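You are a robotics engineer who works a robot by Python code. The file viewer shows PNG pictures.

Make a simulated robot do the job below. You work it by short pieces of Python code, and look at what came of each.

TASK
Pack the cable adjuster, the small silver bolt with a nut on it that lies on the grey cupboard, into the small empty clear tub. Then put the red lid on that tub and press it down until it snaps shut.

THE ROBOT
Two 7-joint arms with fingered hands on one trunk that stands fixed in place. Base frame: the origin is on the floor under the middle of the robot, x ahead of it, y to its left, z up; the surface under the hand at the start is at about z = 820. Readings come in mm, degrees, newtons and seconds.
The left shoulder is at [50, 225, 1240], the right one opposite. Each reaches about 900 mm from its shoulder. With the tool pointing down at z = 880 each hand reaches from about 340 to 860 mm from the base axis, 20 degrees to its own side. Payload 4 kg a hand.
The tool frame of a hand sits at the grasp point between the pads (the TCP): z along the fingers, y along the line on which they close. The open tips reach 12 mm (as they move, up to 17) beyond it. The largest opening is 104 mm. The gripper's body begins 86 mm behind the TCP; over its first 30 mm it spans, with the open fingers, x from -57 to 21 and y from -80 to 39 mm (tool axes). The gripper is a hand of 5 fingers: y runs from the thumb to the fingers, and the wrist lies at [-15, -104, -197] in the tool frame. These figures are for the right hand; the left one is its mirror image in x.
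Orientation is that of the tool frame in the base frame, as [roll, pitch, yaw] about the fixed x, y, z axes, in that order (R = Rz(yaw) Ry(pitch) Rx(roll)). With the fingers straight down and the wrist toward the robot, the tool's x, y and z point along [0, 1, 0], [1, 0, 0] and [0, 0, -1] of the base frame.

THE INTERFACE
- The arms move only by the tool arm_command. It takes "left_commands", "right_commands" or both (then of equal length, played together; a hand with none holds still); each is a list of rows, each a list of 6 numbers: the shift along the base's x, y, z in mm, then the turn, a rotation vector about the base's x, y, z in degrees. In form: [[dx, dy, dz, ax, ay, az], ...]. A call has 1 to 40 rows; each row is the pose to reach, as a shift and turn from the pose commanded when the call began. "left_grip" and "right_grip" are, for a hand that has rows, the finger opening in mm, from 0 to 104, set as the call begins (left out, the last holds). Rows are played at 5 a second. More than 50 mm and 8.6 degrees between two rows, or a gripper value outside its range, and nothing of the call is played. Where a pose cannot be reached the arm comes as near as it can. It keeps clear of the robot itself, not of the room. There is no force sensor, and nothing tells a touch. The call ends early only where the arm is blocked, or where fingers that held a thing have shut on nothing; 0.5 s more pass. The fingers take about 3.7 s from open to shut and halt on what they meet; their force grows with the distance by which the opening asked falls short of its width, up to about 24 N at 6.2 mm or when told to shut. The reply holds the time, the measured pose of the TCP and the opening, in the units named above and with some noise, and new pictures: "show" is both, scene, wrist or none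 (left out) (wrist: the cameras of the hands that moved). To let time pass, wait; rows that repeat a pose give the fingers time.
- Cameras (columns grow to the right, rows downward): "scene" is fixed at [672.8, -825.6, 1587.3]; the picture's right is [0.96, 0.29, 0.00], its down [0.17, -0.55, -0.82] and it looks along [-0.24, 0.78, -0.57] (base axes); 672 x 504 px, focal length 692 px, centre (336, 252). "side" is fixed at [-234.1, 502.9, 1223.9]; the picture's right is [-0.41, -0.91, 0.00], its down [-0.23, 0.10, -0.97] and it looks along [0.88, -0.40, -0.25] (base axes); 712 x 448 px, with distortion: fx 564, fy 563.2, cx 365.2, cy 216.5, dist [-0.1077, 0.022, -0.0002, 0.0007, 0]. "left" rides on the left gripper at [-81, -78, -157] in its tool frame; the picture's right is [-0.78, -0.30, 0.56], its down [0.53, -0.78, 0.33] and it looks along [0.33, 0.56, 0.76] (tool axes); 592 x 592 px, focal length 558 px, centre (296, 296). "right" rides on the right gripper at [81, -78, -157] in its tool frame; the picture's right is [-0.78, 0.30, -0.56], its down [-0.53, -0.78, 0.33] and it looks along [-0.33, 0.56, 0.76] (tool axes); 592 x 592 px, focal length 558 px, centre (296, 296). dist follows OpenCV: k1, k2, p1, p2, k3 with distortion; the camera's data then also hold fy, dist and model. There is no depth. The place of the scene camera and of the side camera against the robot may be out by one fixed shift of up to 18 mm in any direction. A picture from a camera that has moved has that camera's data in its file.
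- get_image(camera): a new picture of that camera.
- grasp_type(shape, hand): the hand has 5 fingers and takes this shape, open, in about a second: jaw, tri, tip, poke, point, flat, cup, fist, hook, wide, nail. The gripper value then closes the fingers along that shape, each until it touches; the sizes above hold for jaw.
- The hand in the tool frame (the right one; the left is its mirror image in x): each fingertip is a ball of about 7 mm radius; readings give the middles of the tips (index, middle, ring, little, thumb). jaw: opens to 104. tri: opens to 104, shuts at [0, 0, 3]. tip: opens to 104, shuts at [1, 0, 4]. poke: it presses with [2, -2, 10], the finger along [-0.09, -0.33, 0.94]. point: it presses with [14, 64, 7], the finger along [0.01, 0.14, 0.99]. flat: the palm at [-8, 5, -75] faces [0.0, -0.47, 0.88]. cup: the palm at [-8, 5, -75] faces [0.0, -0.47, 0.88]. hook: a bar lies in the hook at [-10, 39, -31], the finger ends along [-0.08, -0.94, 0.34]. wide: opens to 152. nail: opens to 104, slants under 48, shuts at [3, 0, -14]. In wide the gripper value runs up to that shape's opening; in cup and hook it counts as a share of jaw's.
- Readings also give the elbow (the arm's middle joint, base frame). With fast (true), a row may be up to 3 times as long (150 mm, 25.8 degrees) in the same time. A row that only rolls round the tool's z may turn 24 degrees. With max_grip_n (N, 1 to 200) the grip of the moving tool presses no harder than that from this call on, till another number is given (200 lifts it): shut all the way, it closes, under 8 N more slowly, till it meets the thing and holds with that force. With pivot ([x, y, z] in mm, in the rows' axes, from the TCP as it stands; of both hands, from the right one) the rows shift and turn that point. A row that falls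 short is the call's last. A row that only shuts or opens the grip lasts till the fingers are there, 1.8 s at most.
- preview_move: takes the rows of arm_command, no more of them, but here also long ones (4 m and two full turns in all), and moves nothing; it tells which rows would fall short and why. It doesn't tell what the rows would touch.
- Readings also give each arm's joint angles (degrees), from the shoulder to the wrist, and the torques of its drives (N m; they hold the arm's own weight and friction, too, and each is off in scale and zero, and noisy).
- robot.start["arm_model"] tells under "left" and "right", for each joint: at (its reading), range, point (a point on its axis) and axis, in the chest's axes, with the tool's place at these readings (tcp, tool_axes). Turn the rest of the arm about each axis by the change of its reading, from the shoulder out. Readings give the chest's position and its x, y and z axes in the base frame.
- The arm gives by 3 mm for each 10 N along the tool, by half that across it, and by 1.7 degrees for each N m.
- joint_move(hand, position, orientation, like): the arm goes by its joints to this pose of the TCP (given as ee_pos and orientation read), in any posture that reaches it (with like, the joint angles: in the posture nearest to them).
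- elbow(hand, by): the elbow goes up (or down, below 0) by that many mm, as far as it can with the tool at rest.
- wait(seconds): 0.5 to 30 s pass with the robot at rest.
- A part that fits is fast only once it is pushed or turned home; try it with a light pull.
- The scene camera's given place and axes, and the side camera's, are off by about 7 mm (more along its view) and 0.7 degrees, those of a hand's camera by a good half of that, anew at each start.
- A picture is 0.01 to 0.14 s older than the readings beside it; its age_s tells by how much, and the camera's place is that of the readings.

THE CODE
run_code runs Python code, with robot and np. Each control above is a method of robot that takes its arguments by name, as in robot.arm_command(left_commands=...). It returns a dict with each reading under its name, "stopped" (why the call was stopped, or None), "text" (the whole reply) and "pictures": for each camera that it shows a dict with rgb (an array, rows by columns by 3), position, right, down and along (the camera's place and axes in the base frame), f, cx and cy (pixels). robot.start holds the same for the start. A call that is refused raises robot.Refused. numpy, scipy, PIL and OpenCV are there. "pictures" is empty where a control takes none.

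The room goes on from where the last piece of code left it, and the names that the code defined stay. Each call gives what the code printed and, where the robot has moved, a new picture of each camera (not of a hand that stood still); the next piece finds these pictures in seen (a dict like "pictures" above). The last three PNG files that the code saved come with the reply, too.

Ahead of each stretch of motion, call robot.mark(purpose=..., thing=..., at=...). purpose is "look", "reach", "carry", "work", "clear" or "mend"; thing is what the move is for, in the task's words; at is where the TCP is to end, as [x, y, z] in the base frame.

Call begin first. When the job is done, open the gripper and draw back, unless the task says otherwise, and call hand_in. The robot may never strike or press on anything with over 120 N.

Request:
begin()

```text
The code runs in /workdir/runs/start0.
t: 0.0
left_ee_pos: [448.5, 455.1, 1177.3]
left_orientation: [179.9, 0.1, 114.3]
left_gripper_width: 103.5
left_shape: jaw
left_fingertips: [[-6.4, 57.9, 3.3], [10.7, 58.6, 4.3], [28.2, 59.7, -0.1], [43.5, 57.3, -18.7], [-0.1, -58.5, 1.8]]
left_joint angles: [4.1, 95.9, 16.7, 118.2, 75.6, -83.1, 53.0]
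left_joint torques: [6.47, 14.21, 7.48, -1.1, -0.74, 0.44, 0.04]
left_elbow: [66.0, 573.7, 1285.6]
right_ee_pos: [625.3, -0.5, 1176.6]
right_orientation: [179.9, 0.0, 114.3]
right_gripper_width: 103.8
right_shape: jaw
right_fingertips: [[5.4, 58.4, 2.5], [-11.0, 59.8, 3.9], [-27.8, 59.5, 0.4], [-43.4, 56.2, -18.5], [0.4, -59.5, 1.2]]
right_joint angles: [79.1, 12.7, -49.6, 84.1, 50.8, -94.5, 29.8]
right_joint torques: [18.47, -1.38, 7.09, 2.9, -0.39, 0.92, -0.26]
right_elbow: [389.6, -285.3, 1187.6]
chest position: [-0.1, -0.2, 1238.7]
chest axes: [[1.0, 0.0, 0.0], [0.0, 1.0, 0.0], [0.0, 0.0, 1.0]]
at 0 s; pictures: scene, right, left, side
```

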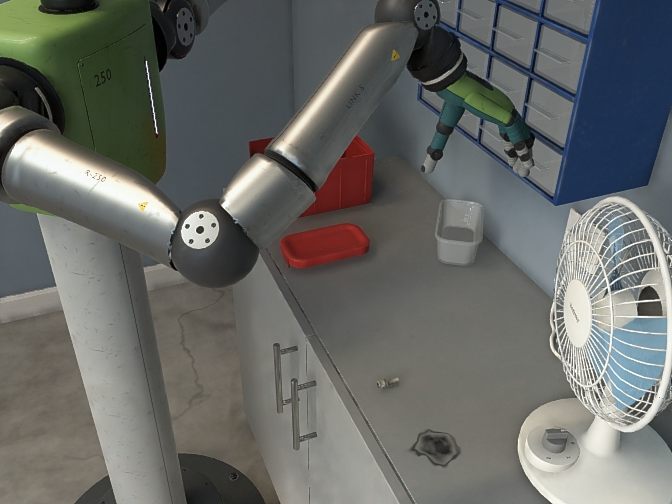

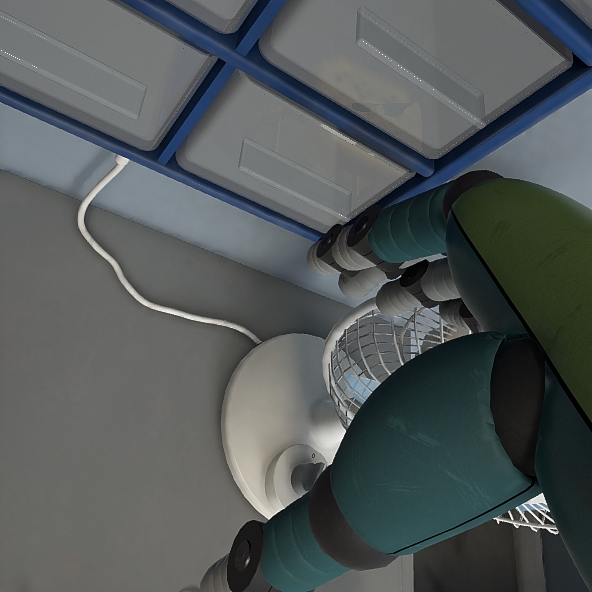

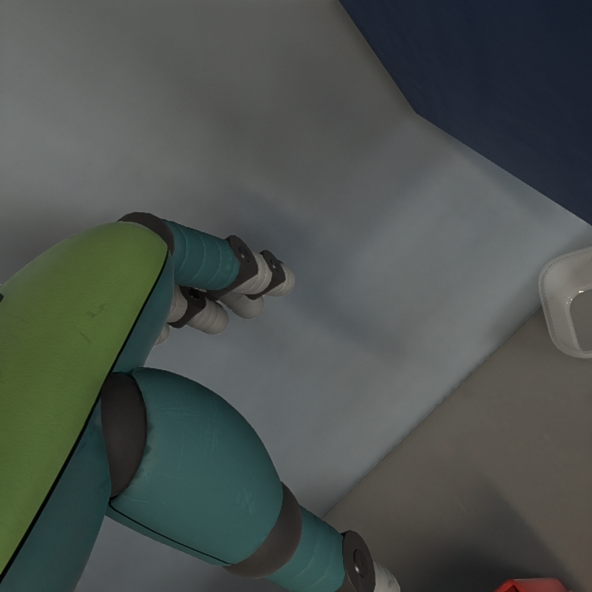

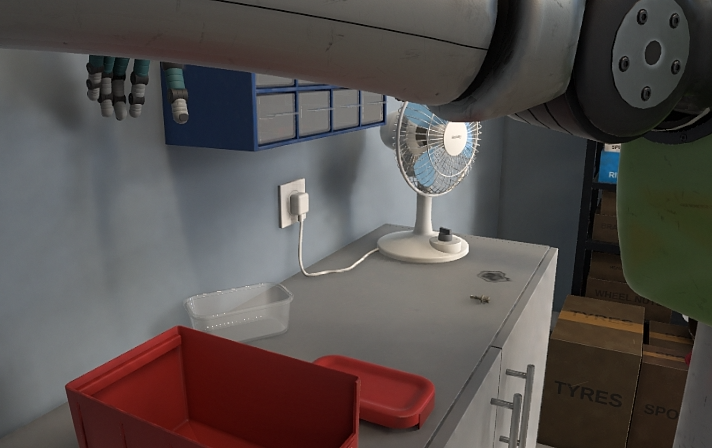

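```python
from PIL import Image
import cv2, json
S=robot.start
print(S.keys())
print(S['arm_model'])
for k,p in S['pictures'].items():
    print(k,{a:(np.round(b,4).tolist() if a not in('rgb','model') else (b.shape if a=='rgb' else b)) for a,b in p.items()})
def crop(p,x0,y0,x1,y1,s,name,gain=1.0):
    im=p['rgb'] if isinstance(p,dict) else p
    c=np.clip(im[y0:y1,x0:x1].astype(float)*gain,0,255).astype(np.uint8)
    c=cv2.resize(c,None,fx=s,fy=s,interpolation=cv2.INTER_CUBIC)
    Image.fromarray(c).save(name)
P=S['pictures']
crop(P['scene'],260,180,500,290,5,'a.png',1.3)
crop(P['side'],170,260,510,448,4,'b.png',1.3)
crop(P['scene'],360,360,420,405,14,'c.png',1.3)
```

```text
dict_keys(['stopped', 'text', 't', 'left_ee_pos', 'left_orientation', 'left_gripper_width', 'left_shape', 'left_fingertips', 'left_joint angles', 'left_joint torques', 'left_elbow', 'right_ee_pos', 'right_orientation', 'right_gripper_width', 'right_shape', 'right_fingertips', 'right_joint angles', 'right_joint torques', 'right_elbow', 'chest position', 'chest axes', 'pictures', 'arm_model'])
{'left': {'at': [4.13, 95.88, 16.75, 118.24, 75.62, -83.14, 53.01], 'range': [[-66.0, 170.0], [-23.0, 147.0], [-147.0, 147.0], [2.0, 144.0], [-164.0, 164.0], [-115.0, 115.0], [-172.0, 172.0]], 'point': [[50.0, 155.0, 0.0], [50.0, 225.0, 0.0], [49.2, 329.4, 10.7], [66.1, 572.6, 42.9], [162.1, 537.4, 75.9], [347.7, 425.9, 135.2], [377.8, 439.5, 91.3]], 'axis': [[0.0, -1.0, 0.0], [0.9974, 0.0, 0.072], [0.0074, -0.9947, -0.1022], [0.356, 0.0981, -0.9293], [-0.8267, 0.4967, -0.2642], [-0.3336, -0.811, -0.4806], [-0.5485, -0.2477, 0.7986]], 'slides': [False, False, False, False, False, False, False], 'tcp': [449.0, 455.2, -62.0], 'tool_axes': [[-0.4117, 0.9113, 0.0], [0.9113, 0.4117, 0.0], [0.0, 0.0, -1.0]]}, 'right':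 {'at': [79.06, 12.75, -49.56, 84.13, 50.85, -94.47, 29.78], 'range': [[-66.0, 170.0], [-23.0, 147.0], [-147.0, 147.0], [2.0, 144.0], [-164.0, 164.0], [-115.0, 115.0], [-172.0, 172.0]], 'point': [[50.0, -155.0, 0.0], [50.0, -225.0, 0.0], [150.6, -248.2, -19.4], [390.9, -287.4, -52.7], [450.0, -217.7, 4.0], [536.2, -57.0, 134.8], [566.4, -43.4, 90.8]], 'axis': [[0.0, -1.0, 0.0], [-0.1897, 0.0, -0.9818], [0.9576, -0.2207, -0.1851], [0.0039, -0.6326, 0.7744], [0.3843, 0.7159, 0.5829], [0.7183, -0.6285, 0.2983], [0.5482, 0.2474, -0.7989]], 'slides': [False, False, False, False, False, False, False], 'tcp': [625.2, -0.4, -62.5], 'tool_axes': [[-0.4108, 0.9117, 0.0005], [0.9117, 0.4108, -0.0004], [-0.0006, 0.0002, -1.0]]}}
scene {'position': [672.8, -825.6, 1587.3], 'right': [0.9575, 0.2885, 0.0], 'down': [0.1653, -0.5484, -0.8197], 'along': [-0.2365, 0.7849, -0.5727], 'f': 692.4, 'cx': 336.0, 'cy': 252.0, 'age_s': 0.093, 'rgb': (504, 672, 3)}
right {'position': [521.3, 40.3, 1335.4], 'right': [0.5895, -0.5859, 0.5561], 'down': [-0.4904, -0.8066, -0.3301], 'along': [0.6419, -0.0782, -0.7627], 'f': 557.5, 'cx': 296.0, 'cy': 296.0, 'age_s': 0.042, 'rgb': (592, 592, 3)}
left {'position': [410.7, 349.8, 1335.4], 'right': [0.05, -0.8288, -0.5573], 'down': [-0.928, 0.1677, -0.3327], 'along': [0.3692, 0.5338, -0.7607], 'f': 557.5, 'cx': 296.0, 'cy': 296.0, 'age_s': 0.041, 'rgb': (592, 592, 3)}
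side {'position': [-234.1, 502.9, 1223.9], 'right': [-0.409, -0.9125, 0.0], 'down': [-0.2317, 0.1039, -0.9672], 'along': [0.8826, -0.3956, -0.2539], 'f': 564.0, 'cx': 365.2, 'cy': 216.5, 'fy': 563.2, 'dist': [-0.1077, 0.022, -0.0002, 0.0007, 0.0], 'model': 'radial', 'age_s': 0.059, 'rgb': (448, 712, 3)}
at 0 s; pictures: a.png, b.png, c.png
```

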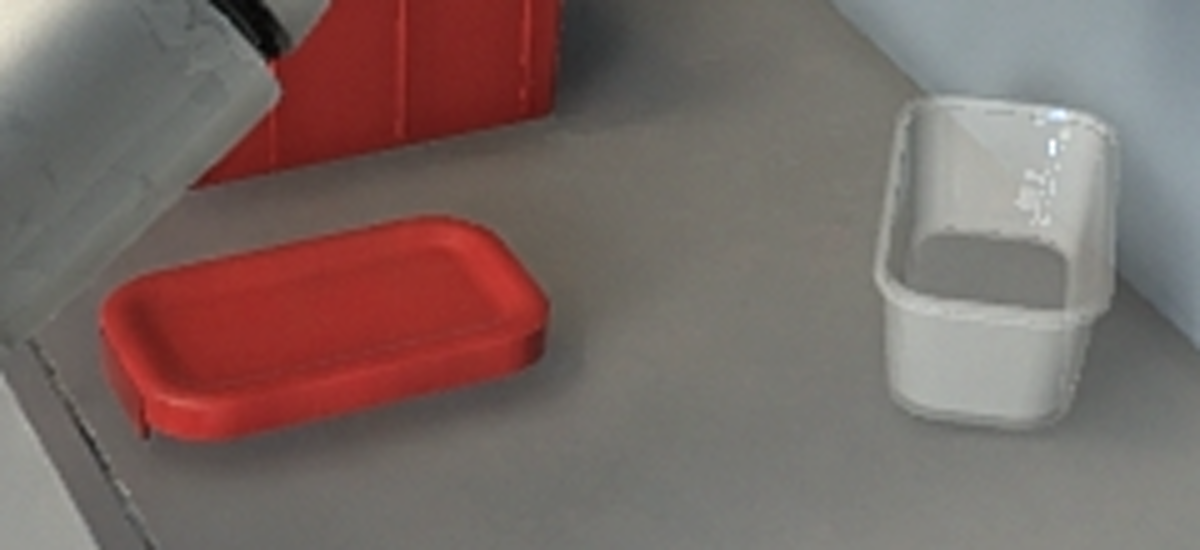

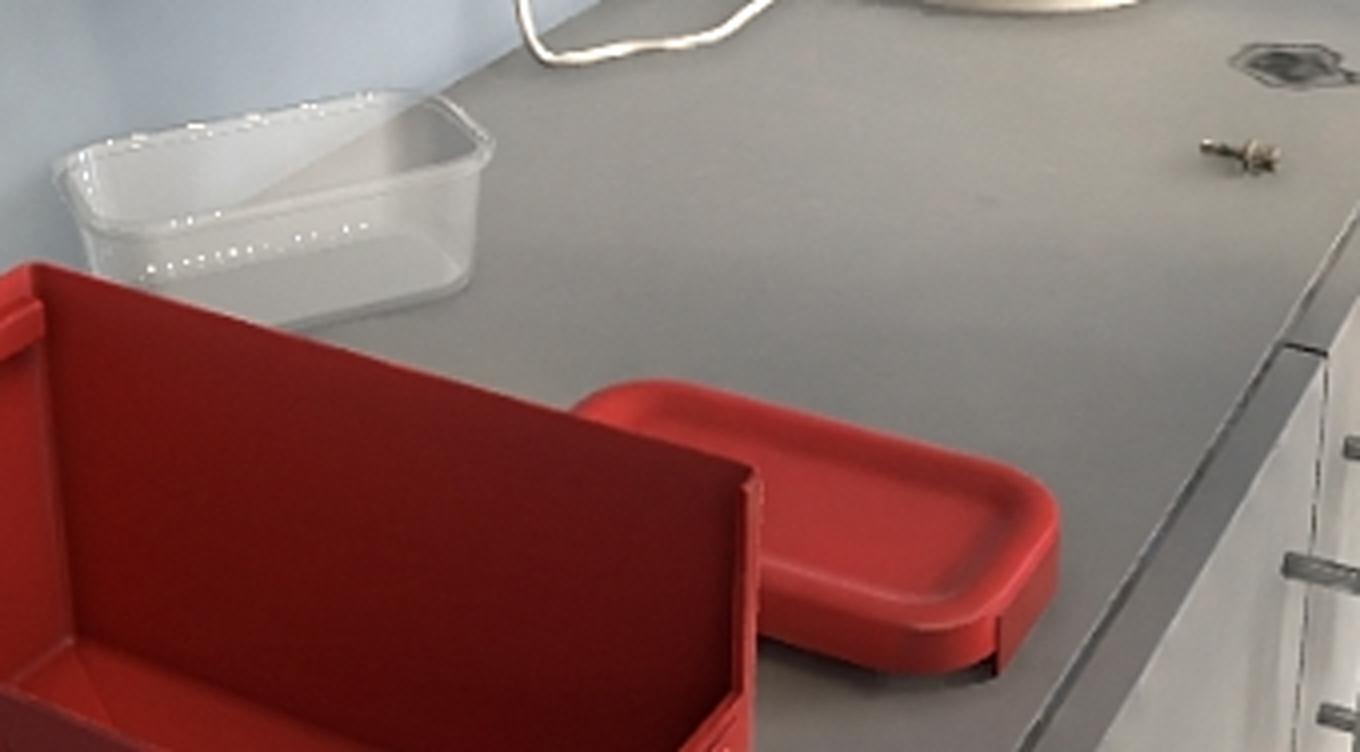

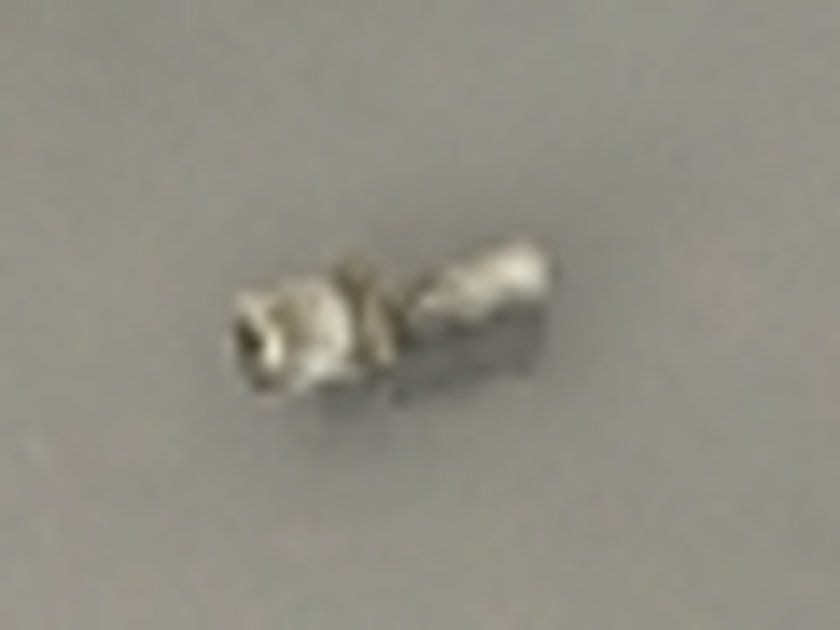

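```python
from scipy.spatial.transform import Rotation as Rot
from scipy.optimize import least_squares
def camR(p): 
    M=np.array([p['right'],p['down'],p['along']],float)
    U,_,Vt=np.linalg.svd(M); return U@Vt
def proj(p,X):
    X=np.atleast_2d(np.array(X,float)); c=(X-np.array(p['position']))@camR(p).T
    x=c[:,0]/c[:,2]; y=c[:,1]/c[:,2]
    if p.get('dist') is not None:
        k1,k2,p1,p2,k3=p['dist']; r2=x*x+y*y; d=1+k1*r2+k2*r2**2+k3*r2**3
        x,y=x*d+2*p1*x*y+p2*(r2+2*x*x), y*d+p1*(r2+2*y*y)+2*p2*x*y
    return np.c_[p['cx']+p['f']*x,p['cy']+p.get('fy',p['f'])*y]
def ray(p,uv):
    x=(uv[0]-p['cx'])/p['f']; y=(uv[1]-p['cy'])/p.get('fy',p['f'])
    if p.get('dist') is not None:
        x,y=cv2.undistortPoints(np.array([[[x,y]]]),np.eye(3),np.array(p['dist']))[0,0]
    d=camR(p).T@np.array([x,y,1.]); return np.array(p['position'],float),d/np.linalg.norm(d)
def onz(p,uv,z):
    o,d=ray(p,uv); return o+d*(z-o[2])/d[2]
def tri(*obs):
    A=np.zeros((3,3));b=np.zeros(3);L=[]
    for p,uv in obs:
        o,d=ray(p,uv);M=np.eye(3)-np.outer(d,d);A+=M;b+=M@o;L.append((M,o))
    X=np.linalg.solve(A,b); return X,[round(float(np.linalg.norm(M@(X-o))),1) for M,o in L]
def avg(cam,n=8):
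    ps=[robot.get_image(camera=cam)['pictures'][cam] for i in range(n)]
    p=dict(ps[-1]); p['rgb']=np.mean([q['rgb'].astype(float) for q in ps],0)
    for k in('position','right','down','along'): p[k]=np.mean([q[k] for q in ps],0)
    return p
A0={c:avg(c) for c in('scene','side','left','right')}
np.set_printoptions(precision=1,suppress=True)
sc,sd=A0['scene'],A0['side']
print('bolt head',tri((sc,(360+250/14,360+345/14)),(sd,(170+1278/4,260+158/4))))
print('bolt tip',tri((sc,(360+545/14,360+265/14)),(sd,(170+1202/4,260+147/4))))
print('lid tab', onz(sc,(260+146/5,180+438/5),820), onz(sd,(170+997/4,260+677/4),820))
for uv in [(100,300),(450,210),(555,315),(170,410)]: print('lid',onz(sc,(260+uv[0]/5,180+uv[1]/5),836))
for uv in [(910,95),(1120,115),(1115,325),(870,300)]: print('tub',onz(sc,(260+uv[0]/5,180+uv[1]/5),870))
for uv in [(40,160),(430,85),(505,155),(110,240)]: print('tub side',onz(sd,(170+uv[0]/4,260+uv[1]/4),870))
def TR(r,h): return np.array(r[h+'_ee_pos'],float),Rot.from_euler('xyz',r[h+'_orientation'],degrees=True).as_matrix()
for h in('left','right'):
    t,R=TR(S,h); F=np.array(S[h+'_fingertips'])@R.T+t
    print(h,F,proj(sc,F),proj(sd,F))
crop(sc,400,110,560,200,7,'a.png',1.3)
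crop(sd,70,40,220,140,7,'b.png',1.3)
crop(sd,460,285,500,315,20,'c.png',1.3)
```

```text
bolt head (array([522.6, -86.9, 821.4]), [6.8, 6.8])
bolt tip (array([550.2, -64.5, 820.1]), [6.7, 6.7])
lid tab [286.7 151.7 820. ] [252.7 215.8 820. ]
lid [246.7 211.6 836. ]
lid [359.1 313.4 836. ]
lid [418.5 252.5 836. ]
lid [297.3 150.5 836. ]
tub [528.5 399.5 870. ]
tub [612.1 408.2 870. ]
tub [628.5 256.7 870. ]
tub [539.4 247.  870. ]
tub side [637.8 435.7 870. ]
tub side [656.2 269.5 870. ]
tub side [569.7 263.  870. ]
tub side [550.7 420.5 870. ]
left [[ 503.9  473.1 1174.1]
 [ 497.5  489.  1173.1]
 [ 491.3  505.4 1177.5]
 [ 482.8  518.3 1196. ]
 [ 395.2  430.9 1175.4]] [[449.8  37.5]
 [447.7  35.2]
 [446.1  30. ]
 [443.6  17.9]
 [388.   38.4]] [[140.9 113.7]
 [127.6 115.6]
 [113.  112.9]
 [ 99.8  97.8]
 [186.5 117.5]]
right [[ 676.3   28.5 1174.2]
 [ 684.3   14.1 1172.8]
 [ 691.    -1.4 1176.3]
 [ 694.4  -16.9 1195.2]
 [ 570.9  -24.6 1175.3]] [[526.9 153.3]
 [532.2 160. ]
 [537.2 163.6]
 [541.8 156. ]
 [440.  159.8]] [[399.1  98.1]
 [404.1  98.5]
 [409.8  96.2]
 [416.6  85.7]
 [456.7  99.9]]
at 0 s; pictures: a.png, b.png, c.png
```

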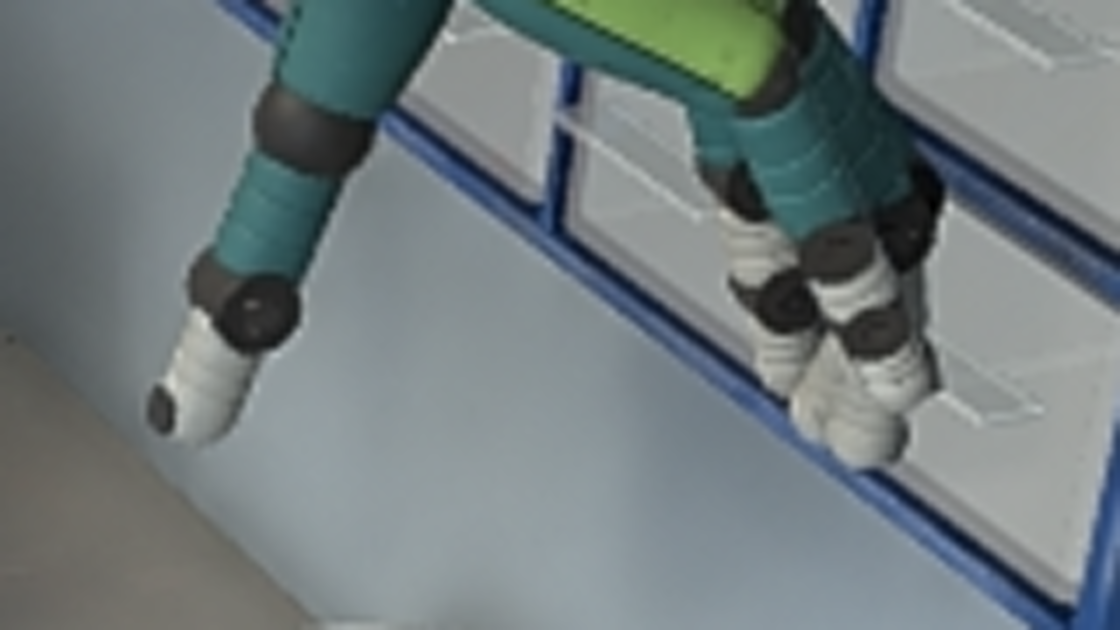

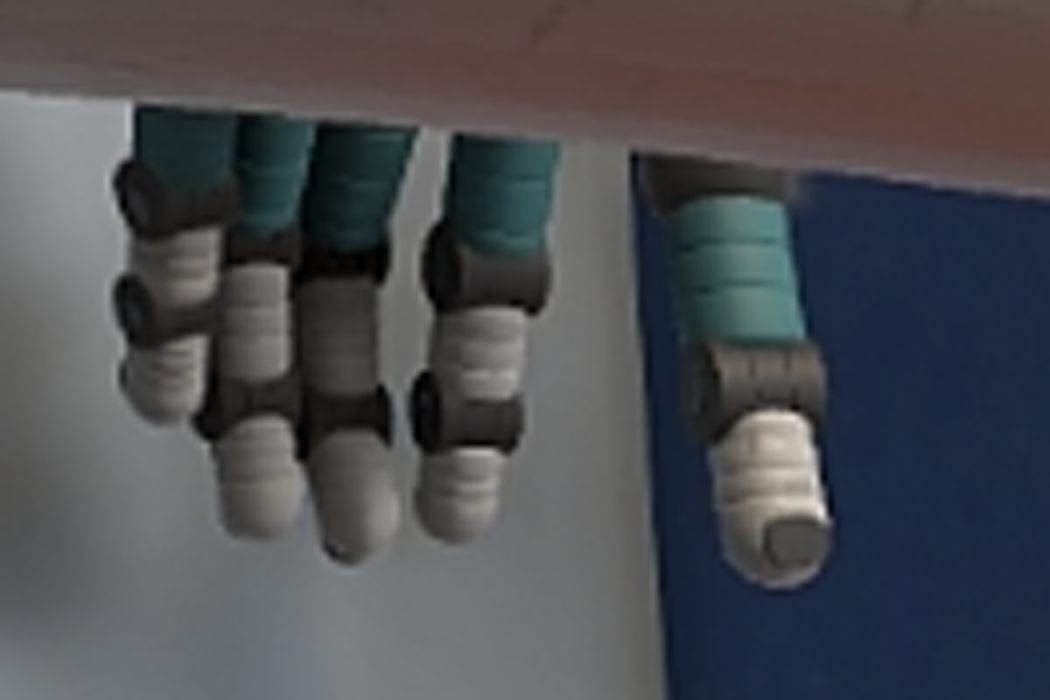

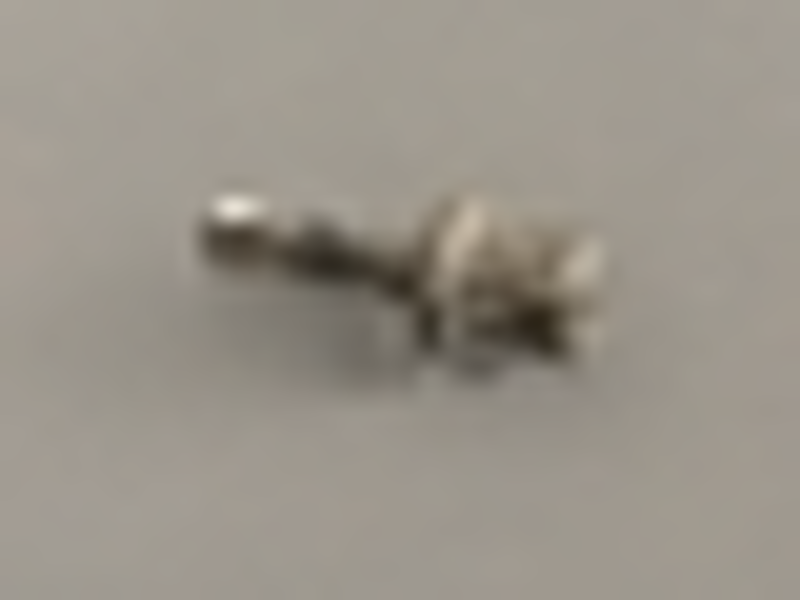

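```python
def gcrop(p,x0,y0,x1,y1,s,name,gain=1.0,step=20,pts=None,lines=None,gamma=1.0):
    im=p['rgb'] if isinstance(p,dict) else p
    c=np.clip(255*(im[y0:y1,x0:x1].astype(float)*gain/255)**gamma,0,255).astype(np.uint8)
    c=np.ascontiguousarray(cv2.resize(c,None,fx=s,fy=s,interpolation=cv2.INTER_CUBIC))
    for x in range((x0//step+1)*step,x1,step):
        u=int((x-x0)*s); cv2.line(c,(u,0),(u,8),(255,255,0),1); cv2.putText(c,str(x),(u-12,20),0,0.4,(255,255,0),1)
    for y in range((y0//step+1)*step,y1,step):
        v=int((y-y0)*s); cv2.line(c,(0,v),(8,v),(255,255,0),1); cv2.putText(c,str(y),(10,v+4),0,0.4,(255,255,0),1)
    if pts is not None:
        for q in np.atleast_2d(pts): cv2.drawMarker(c,(int((q[0]-x0)*s),int((q[1]-y0)*s)),(0,255,0),cv2.MARKER_CROSS,9,1)
    if lines is not None:
        for L,col in lines:
            cv2.polylines(c,[np.round(((np.array(L)-[x0,y0])*s-0.5)*16).astype(np.int32)],False,col,1,cv2.LINE_AA,4)
    if name: Image.fromarray(c).save(name)
    return c
gcrop(sc,220,0,672,504,2.5,'a.png',1.3)
gcrop(sd,50,60,570,448,2.5,'b.png',1.3)
gcrop(A0['left'],320,0,592,592,2,'c.png',1.8);
```

```text
at 0 s; pictures: a.png, b.png, c.png
```

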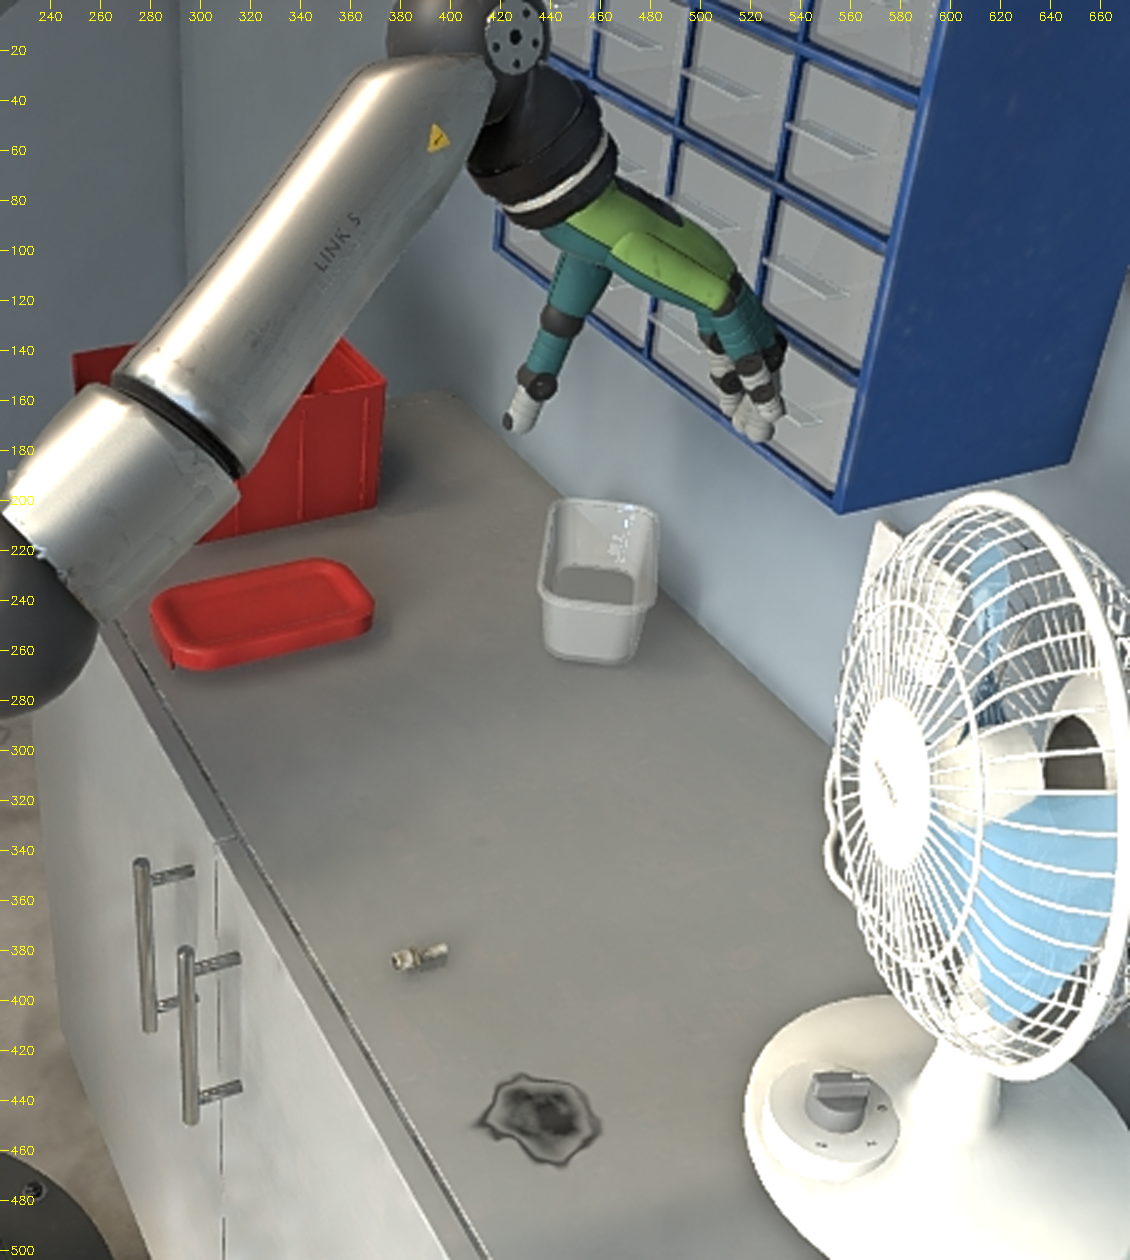

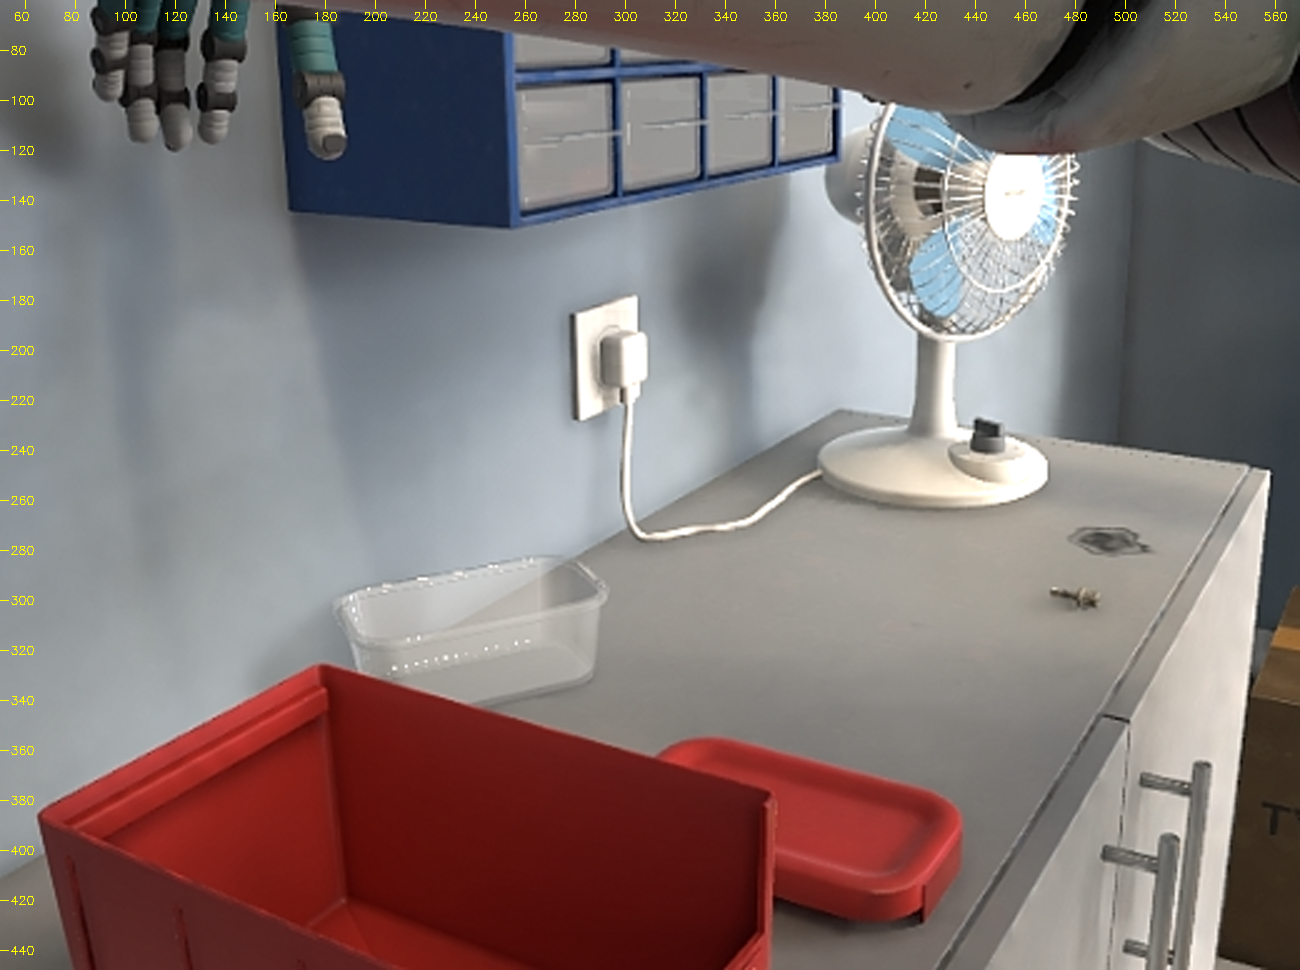

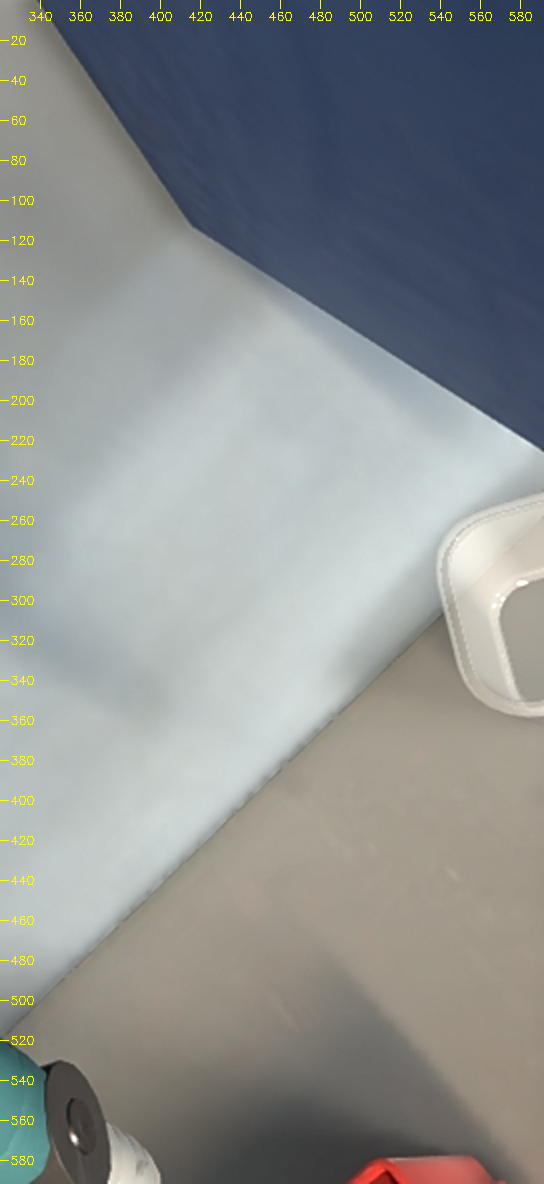

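```python
V={'sc':('scene',sc),'sd':('side',sd),'l0':('left',A0['left']),'r0':('right',A0['right'])}
c1=lambda u,v:(220+u/2.5,v/2.5); c2=lambda u,v:(50+u/2.5,60+v/2.5)
OBS={'cabFL':{'sc':c1(494,249),'sd':c2(511,227)},'cabFR':{'sc':c1(838,514),'sd':c2(842,161)},
'cabBL':{'sd':c2(289,210),'l0':(416,113)},
'gapF':{'sc':c1(217,843),'sd':c2(1129,720)},'gapB':{'sc':c1(236,838),'sd':c2(1103,715)},
'h1':{'sc':c1(141,861),'sd':c2(1170,837)},'h2':{'sc':c1(186,951),'sd':c2(1202,764)},
'stain':{'sc':c1(540,1119),'sd':c2(1108,541)},'staintip':{'sc':c1(476,1126),'sd':c2(1153,549)},
'knob':{'sc':c1(841,1079),'sd':c2(989,421)},'binBR':{'sc':c1(386,381),'sd':c2(323,664)},
'tab':{'sc':c1(173,669),'sd':c2(923,923)},'sock':{'sc':c1(878,521),'sd':c2(577,313)},
'bhead':{'sc':(360+250/14,360+345/14),'sd':(460+585/20,285+300/20)},'btip':{'sc':(360+540/14,360+265/14),'sd':(460+215/20,285+228/20)},
'x34':{'sd':c2(775,168),'r0':(160,164)}}
tl,Rl=TR(S,'left');tr,Rr=TR(S,'right')
FL=np.array(S['left_fingertips'])@Rl.T+tl; FR=np.array(S['right_fingertips'])@Rr.T+tr
KN=[('sc',FR[4],(427.9,168.3),1),('sc',FR[2],(524,171.4),1),('sc',FR[3],(527.9,164.3),1),('sc',FR[0],(512.4,162.4),1),
('sc',np.array(S['right_elbow']),(214,242),4),
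('sd',FL[0],(135.3,111.9),1),('sd',FL[1],(120.3,113.9),1),('sd',FL[2],(107.1,111),1),('sd',FL[3],(93.3,95),1),('sd',FL[4],(180.7,116.4),1)]
CAMS=['scene','side','left','right']
SIG={'scene':(12,0.7),'side':(12,0.7),'left':(3,0.4),'right':(3,0.4)}
def corr(p,d):
    q=dict(p);M=camR(p);q['position']=np.array(p['position'])+M.T@d[:3]
    M2=Rot.from_rotvec(d[3:6],degrees=True).as_matrix()@M
    q['right'],q['down'],q['along']=M2;return q
ZP={'stain':(820,3),'staintip':(820,3)}
def BA(verbose=True):
    names=list(OBS);X0=[tri(*[(V[v][1],uv) for v,uv in OBS[n].items()])[0] for n in names]
    def f(x):
        D={c:x[6*i:6*i+6] for i,c in enumerate(CAMS)};X=x[24:].reshape(-1,3)
        C={v:corr(p,D[c]) for v,(c,p) in V.items()};r=[]
        for n,Xi in zip(names,X):
            for v,uv in OBS[n].items(): r+=list((proj(C[v],Xi)[0]-uv)/(0.7 if v in('sc','sd') else 1.5))
            if n in ZP: r.append((Xi[2]-ZP[n][0])/ZP[n][1])
        for v,Xk,uv,s in KN: r+=list((proj(C[v],Xk)[0]-uv)/s)
        for c in CAMS: r+=list(D[c][:3]/SIG[c][0])+list(D[c][3:]/SIG[c][1])
        return np.array(r)
    s=least_squares(f,np.r_[np.zeros(24),np.ravel(X0)],loss='soft_l1')
    D={c:s.x[6*i:6*i+6] for i,c in enumerate(CAMS)};X=dict(zip(names,s.x[24:].reshape(-1,3)))
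    if verbose:
        print('cost',s.cost);[print(c,np.round(D[c],2).tolist()) for c in D]
        for n in names: print(n,X[n],[(v,np.round(proj(corr(V[v][1],D[V[v][0]]),X[n])[0]-uv,1).tolist()) for v,uv in OBS[n].items()])
        for v,Xk,uv,s_ in KN: print(v,proj(corr(V[v][1],D[V[v][0]]),Xk)[0]-uv)
    return D,X
D,X=BA()
print(proj(A0['left'],FL),proj(A0['right'],FR))
gcrop(A0['left'],140,200,330,360,5,'a.png',1.8,pts=proj(A0['left'],FL))
gcrop(A0['right'],290,190,480,350,5,'b.png',1.8,pts=proj(A0['right'],FR));
```

```text
cost 6.384516500715426
scene [9.84, -2.67, -12.06, -0.32, -0.29, 0.35]
side [1.64, -4.25, 16.2, 0.18, 0.05, 0.3]
left [-0.18, -0.02, 0.03, -0.0, 0.02, 0.01]
right [-0.11, 1.6, 0.31, 0.12, 0.0, 0.03]
cabFL [ 490.9  332.7 1120.1] [('sc', [0.1, -0.2]), ('sd', [0.1, 0.1])]
cabFR [ 739.7   22.7 1120.6] [('sc', [-0.1, 0.3]), ('sd', [-0.2, -0.4])]
cabBL [ 600.7  433.4 1121.5] [('sd', [0.0, 0.0]), ('l0', [-0.0, -0.0])]
gapF [391.2  -4.5 817.2] [('sc', [-0.1, 0.1]), ('sd', [-0.1, -0.1])]
gapB [402.5   5.5 816.9] [('sc', [0.5, -0.2]), ('sd', [0.4, 0.2])]
h1 [330.4   7.8 774.2] [('sc', [-0.0, 0.0]), ('sd', [-0.0, -0.0])]
h2 [389.5 -64.5 773.4] [('sc', [-0.0, 0.0]), ('sd', [-0.0, -0.0])]
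stain [ 639.8 -172.   819.5] [('sc', [0.1, -0.1]), ('sd', [0.2, 0.1])]
staintip [ 606.4 -189.8  821.8] [('sc', [-0.1, 0.1]), ('sd', [-0.2, 0.0])]
knob [ 791.5 -151.4  881.7] [('sc', [0.1, -0.2]), ('sd', [0.3, 0.2])]
binBR [388.3 451.9 943.4] [('sc', [-0.1, 0.2]), ('sd', [-0.1, -0.1])]
tab [287.1 195.  801.1] [('sc', [-0.1, 0.1]), ('sd', [-0.1, -0.0])]
sock [ 778.3  220.1 1010.9] [('sc', [0.1, -0.2]), ('sd', [0.1, 0.2])]
bhead [533.5 -84.1 825.8] [('sc', [-0.1, 0.0]), ('sd', [-0.1, -0.0])]
btip [561.2 -63.2 825.9] [('sc', [-0.2, 0.1]), ('sd', [-0.2, -0.2])]
x34 [ 678.1  104.2 1123.6] [('sd', [-0.1, -0.1]), ('r0', [-0.0, 0.2])]
sc [ 0.1 -0.7]
sc [-0.5  0.6]
sc [-0.2  0.3]
sc [ 1.2 -0.7]
sc [0.1 1. ]
sd [-0.  0.]
sd [ 1.3 -0.1]
sd [-0.6 -0. ]
sd [-0.4  0.5]
sd [ 0.4 -0.3]
[[276.9 265.6]
 [246.2 288.2]
 [207.7 305.2]
 [149.7 315.4]
 [370.  580.1]] [[317.6 262.9]
 [346.8 283.6]
 [381.8 302.9]
 [440.3 315. ]
 [219.7 579.5]]
at 0 s; pictures: a.png, b.png
```

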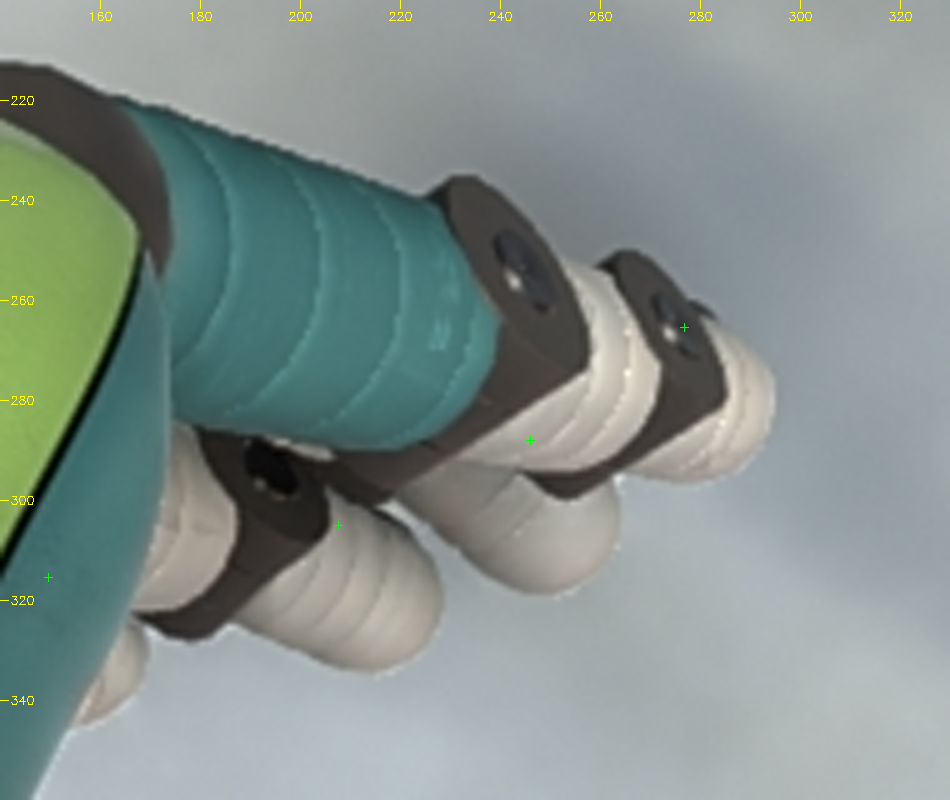

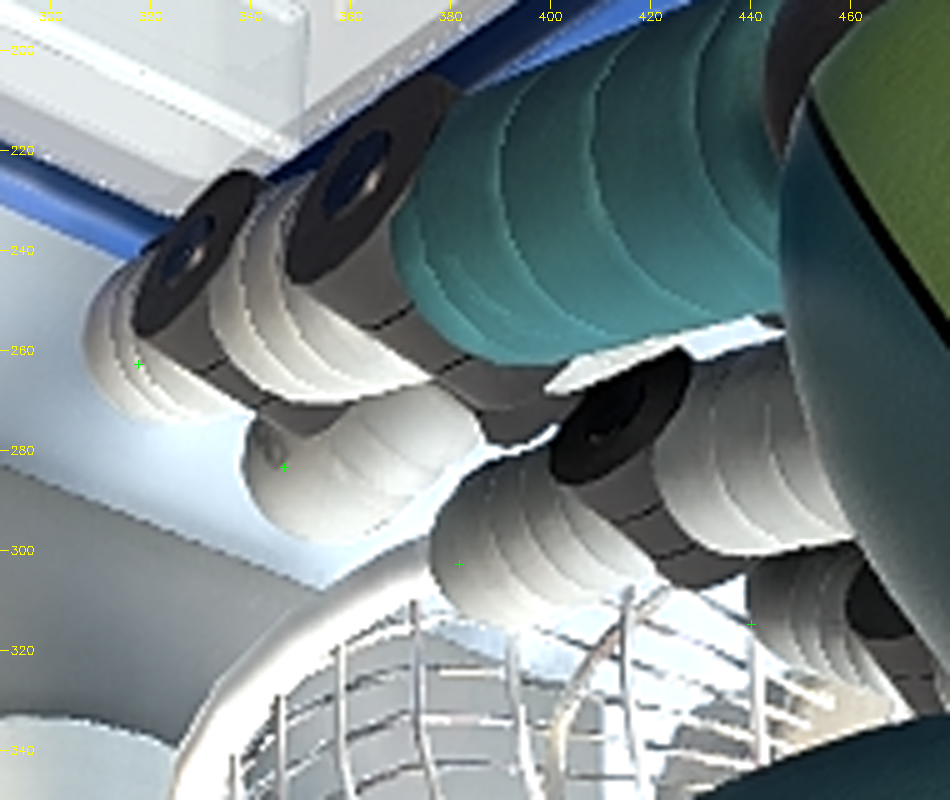

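```python
del OBS['tab']
nomR=np.array([[6,59,3],[-11,59,4],[-28,60,0],[-43,57,-19],[0,-60,2.]]);nomL=nomR*[-1,1,1]
FL2=(nomL+np.array(S['left_fingertips']))/2@Rl.T+tl; FR2=(nomR+np.array(S['right_fingertips']))/2@Rr.T+tr
KN+=[('l0',FL2[0],(278.5,280),2),('l0',FL2[1],(248,303),2),('l0',FL2[2],(213,319),2),('r0',FR2[0],(323,258),2),('r0',FR2[1],(355,282),2),('r0',FR2[2],(391.5,300),2)]
D,X=BA(False)
print({c:np.round(D[c],2).tolist() for c in D})
C={v:corr(p,D[c]) for v,(c,p) in V.items()}
gcrop(sc,425,190,495,275,12,'a.png',1.3,step=10)
gcrop(sd,175,275,300,350,10,'b.png',1.3,step=10)
gcrop(sc,272,215,380,275,12,'c.png',1.3,step=10);
```

```text
{'scene': [9.53, -2.49, -10.78, -0.33, -0.33, 0.4], 'side': [2.28, -4.12, 16.64, 0.18, 0.13, 0.26], 'left': [-0.95, -5.12, -1.75, -0.22, 0.02, -0.13], 'right': [-2.34, 0.93, 1.67, 0.07, 0.17, 0.03]}
at 0 s; pictures: a.png, b.png, c.png
```

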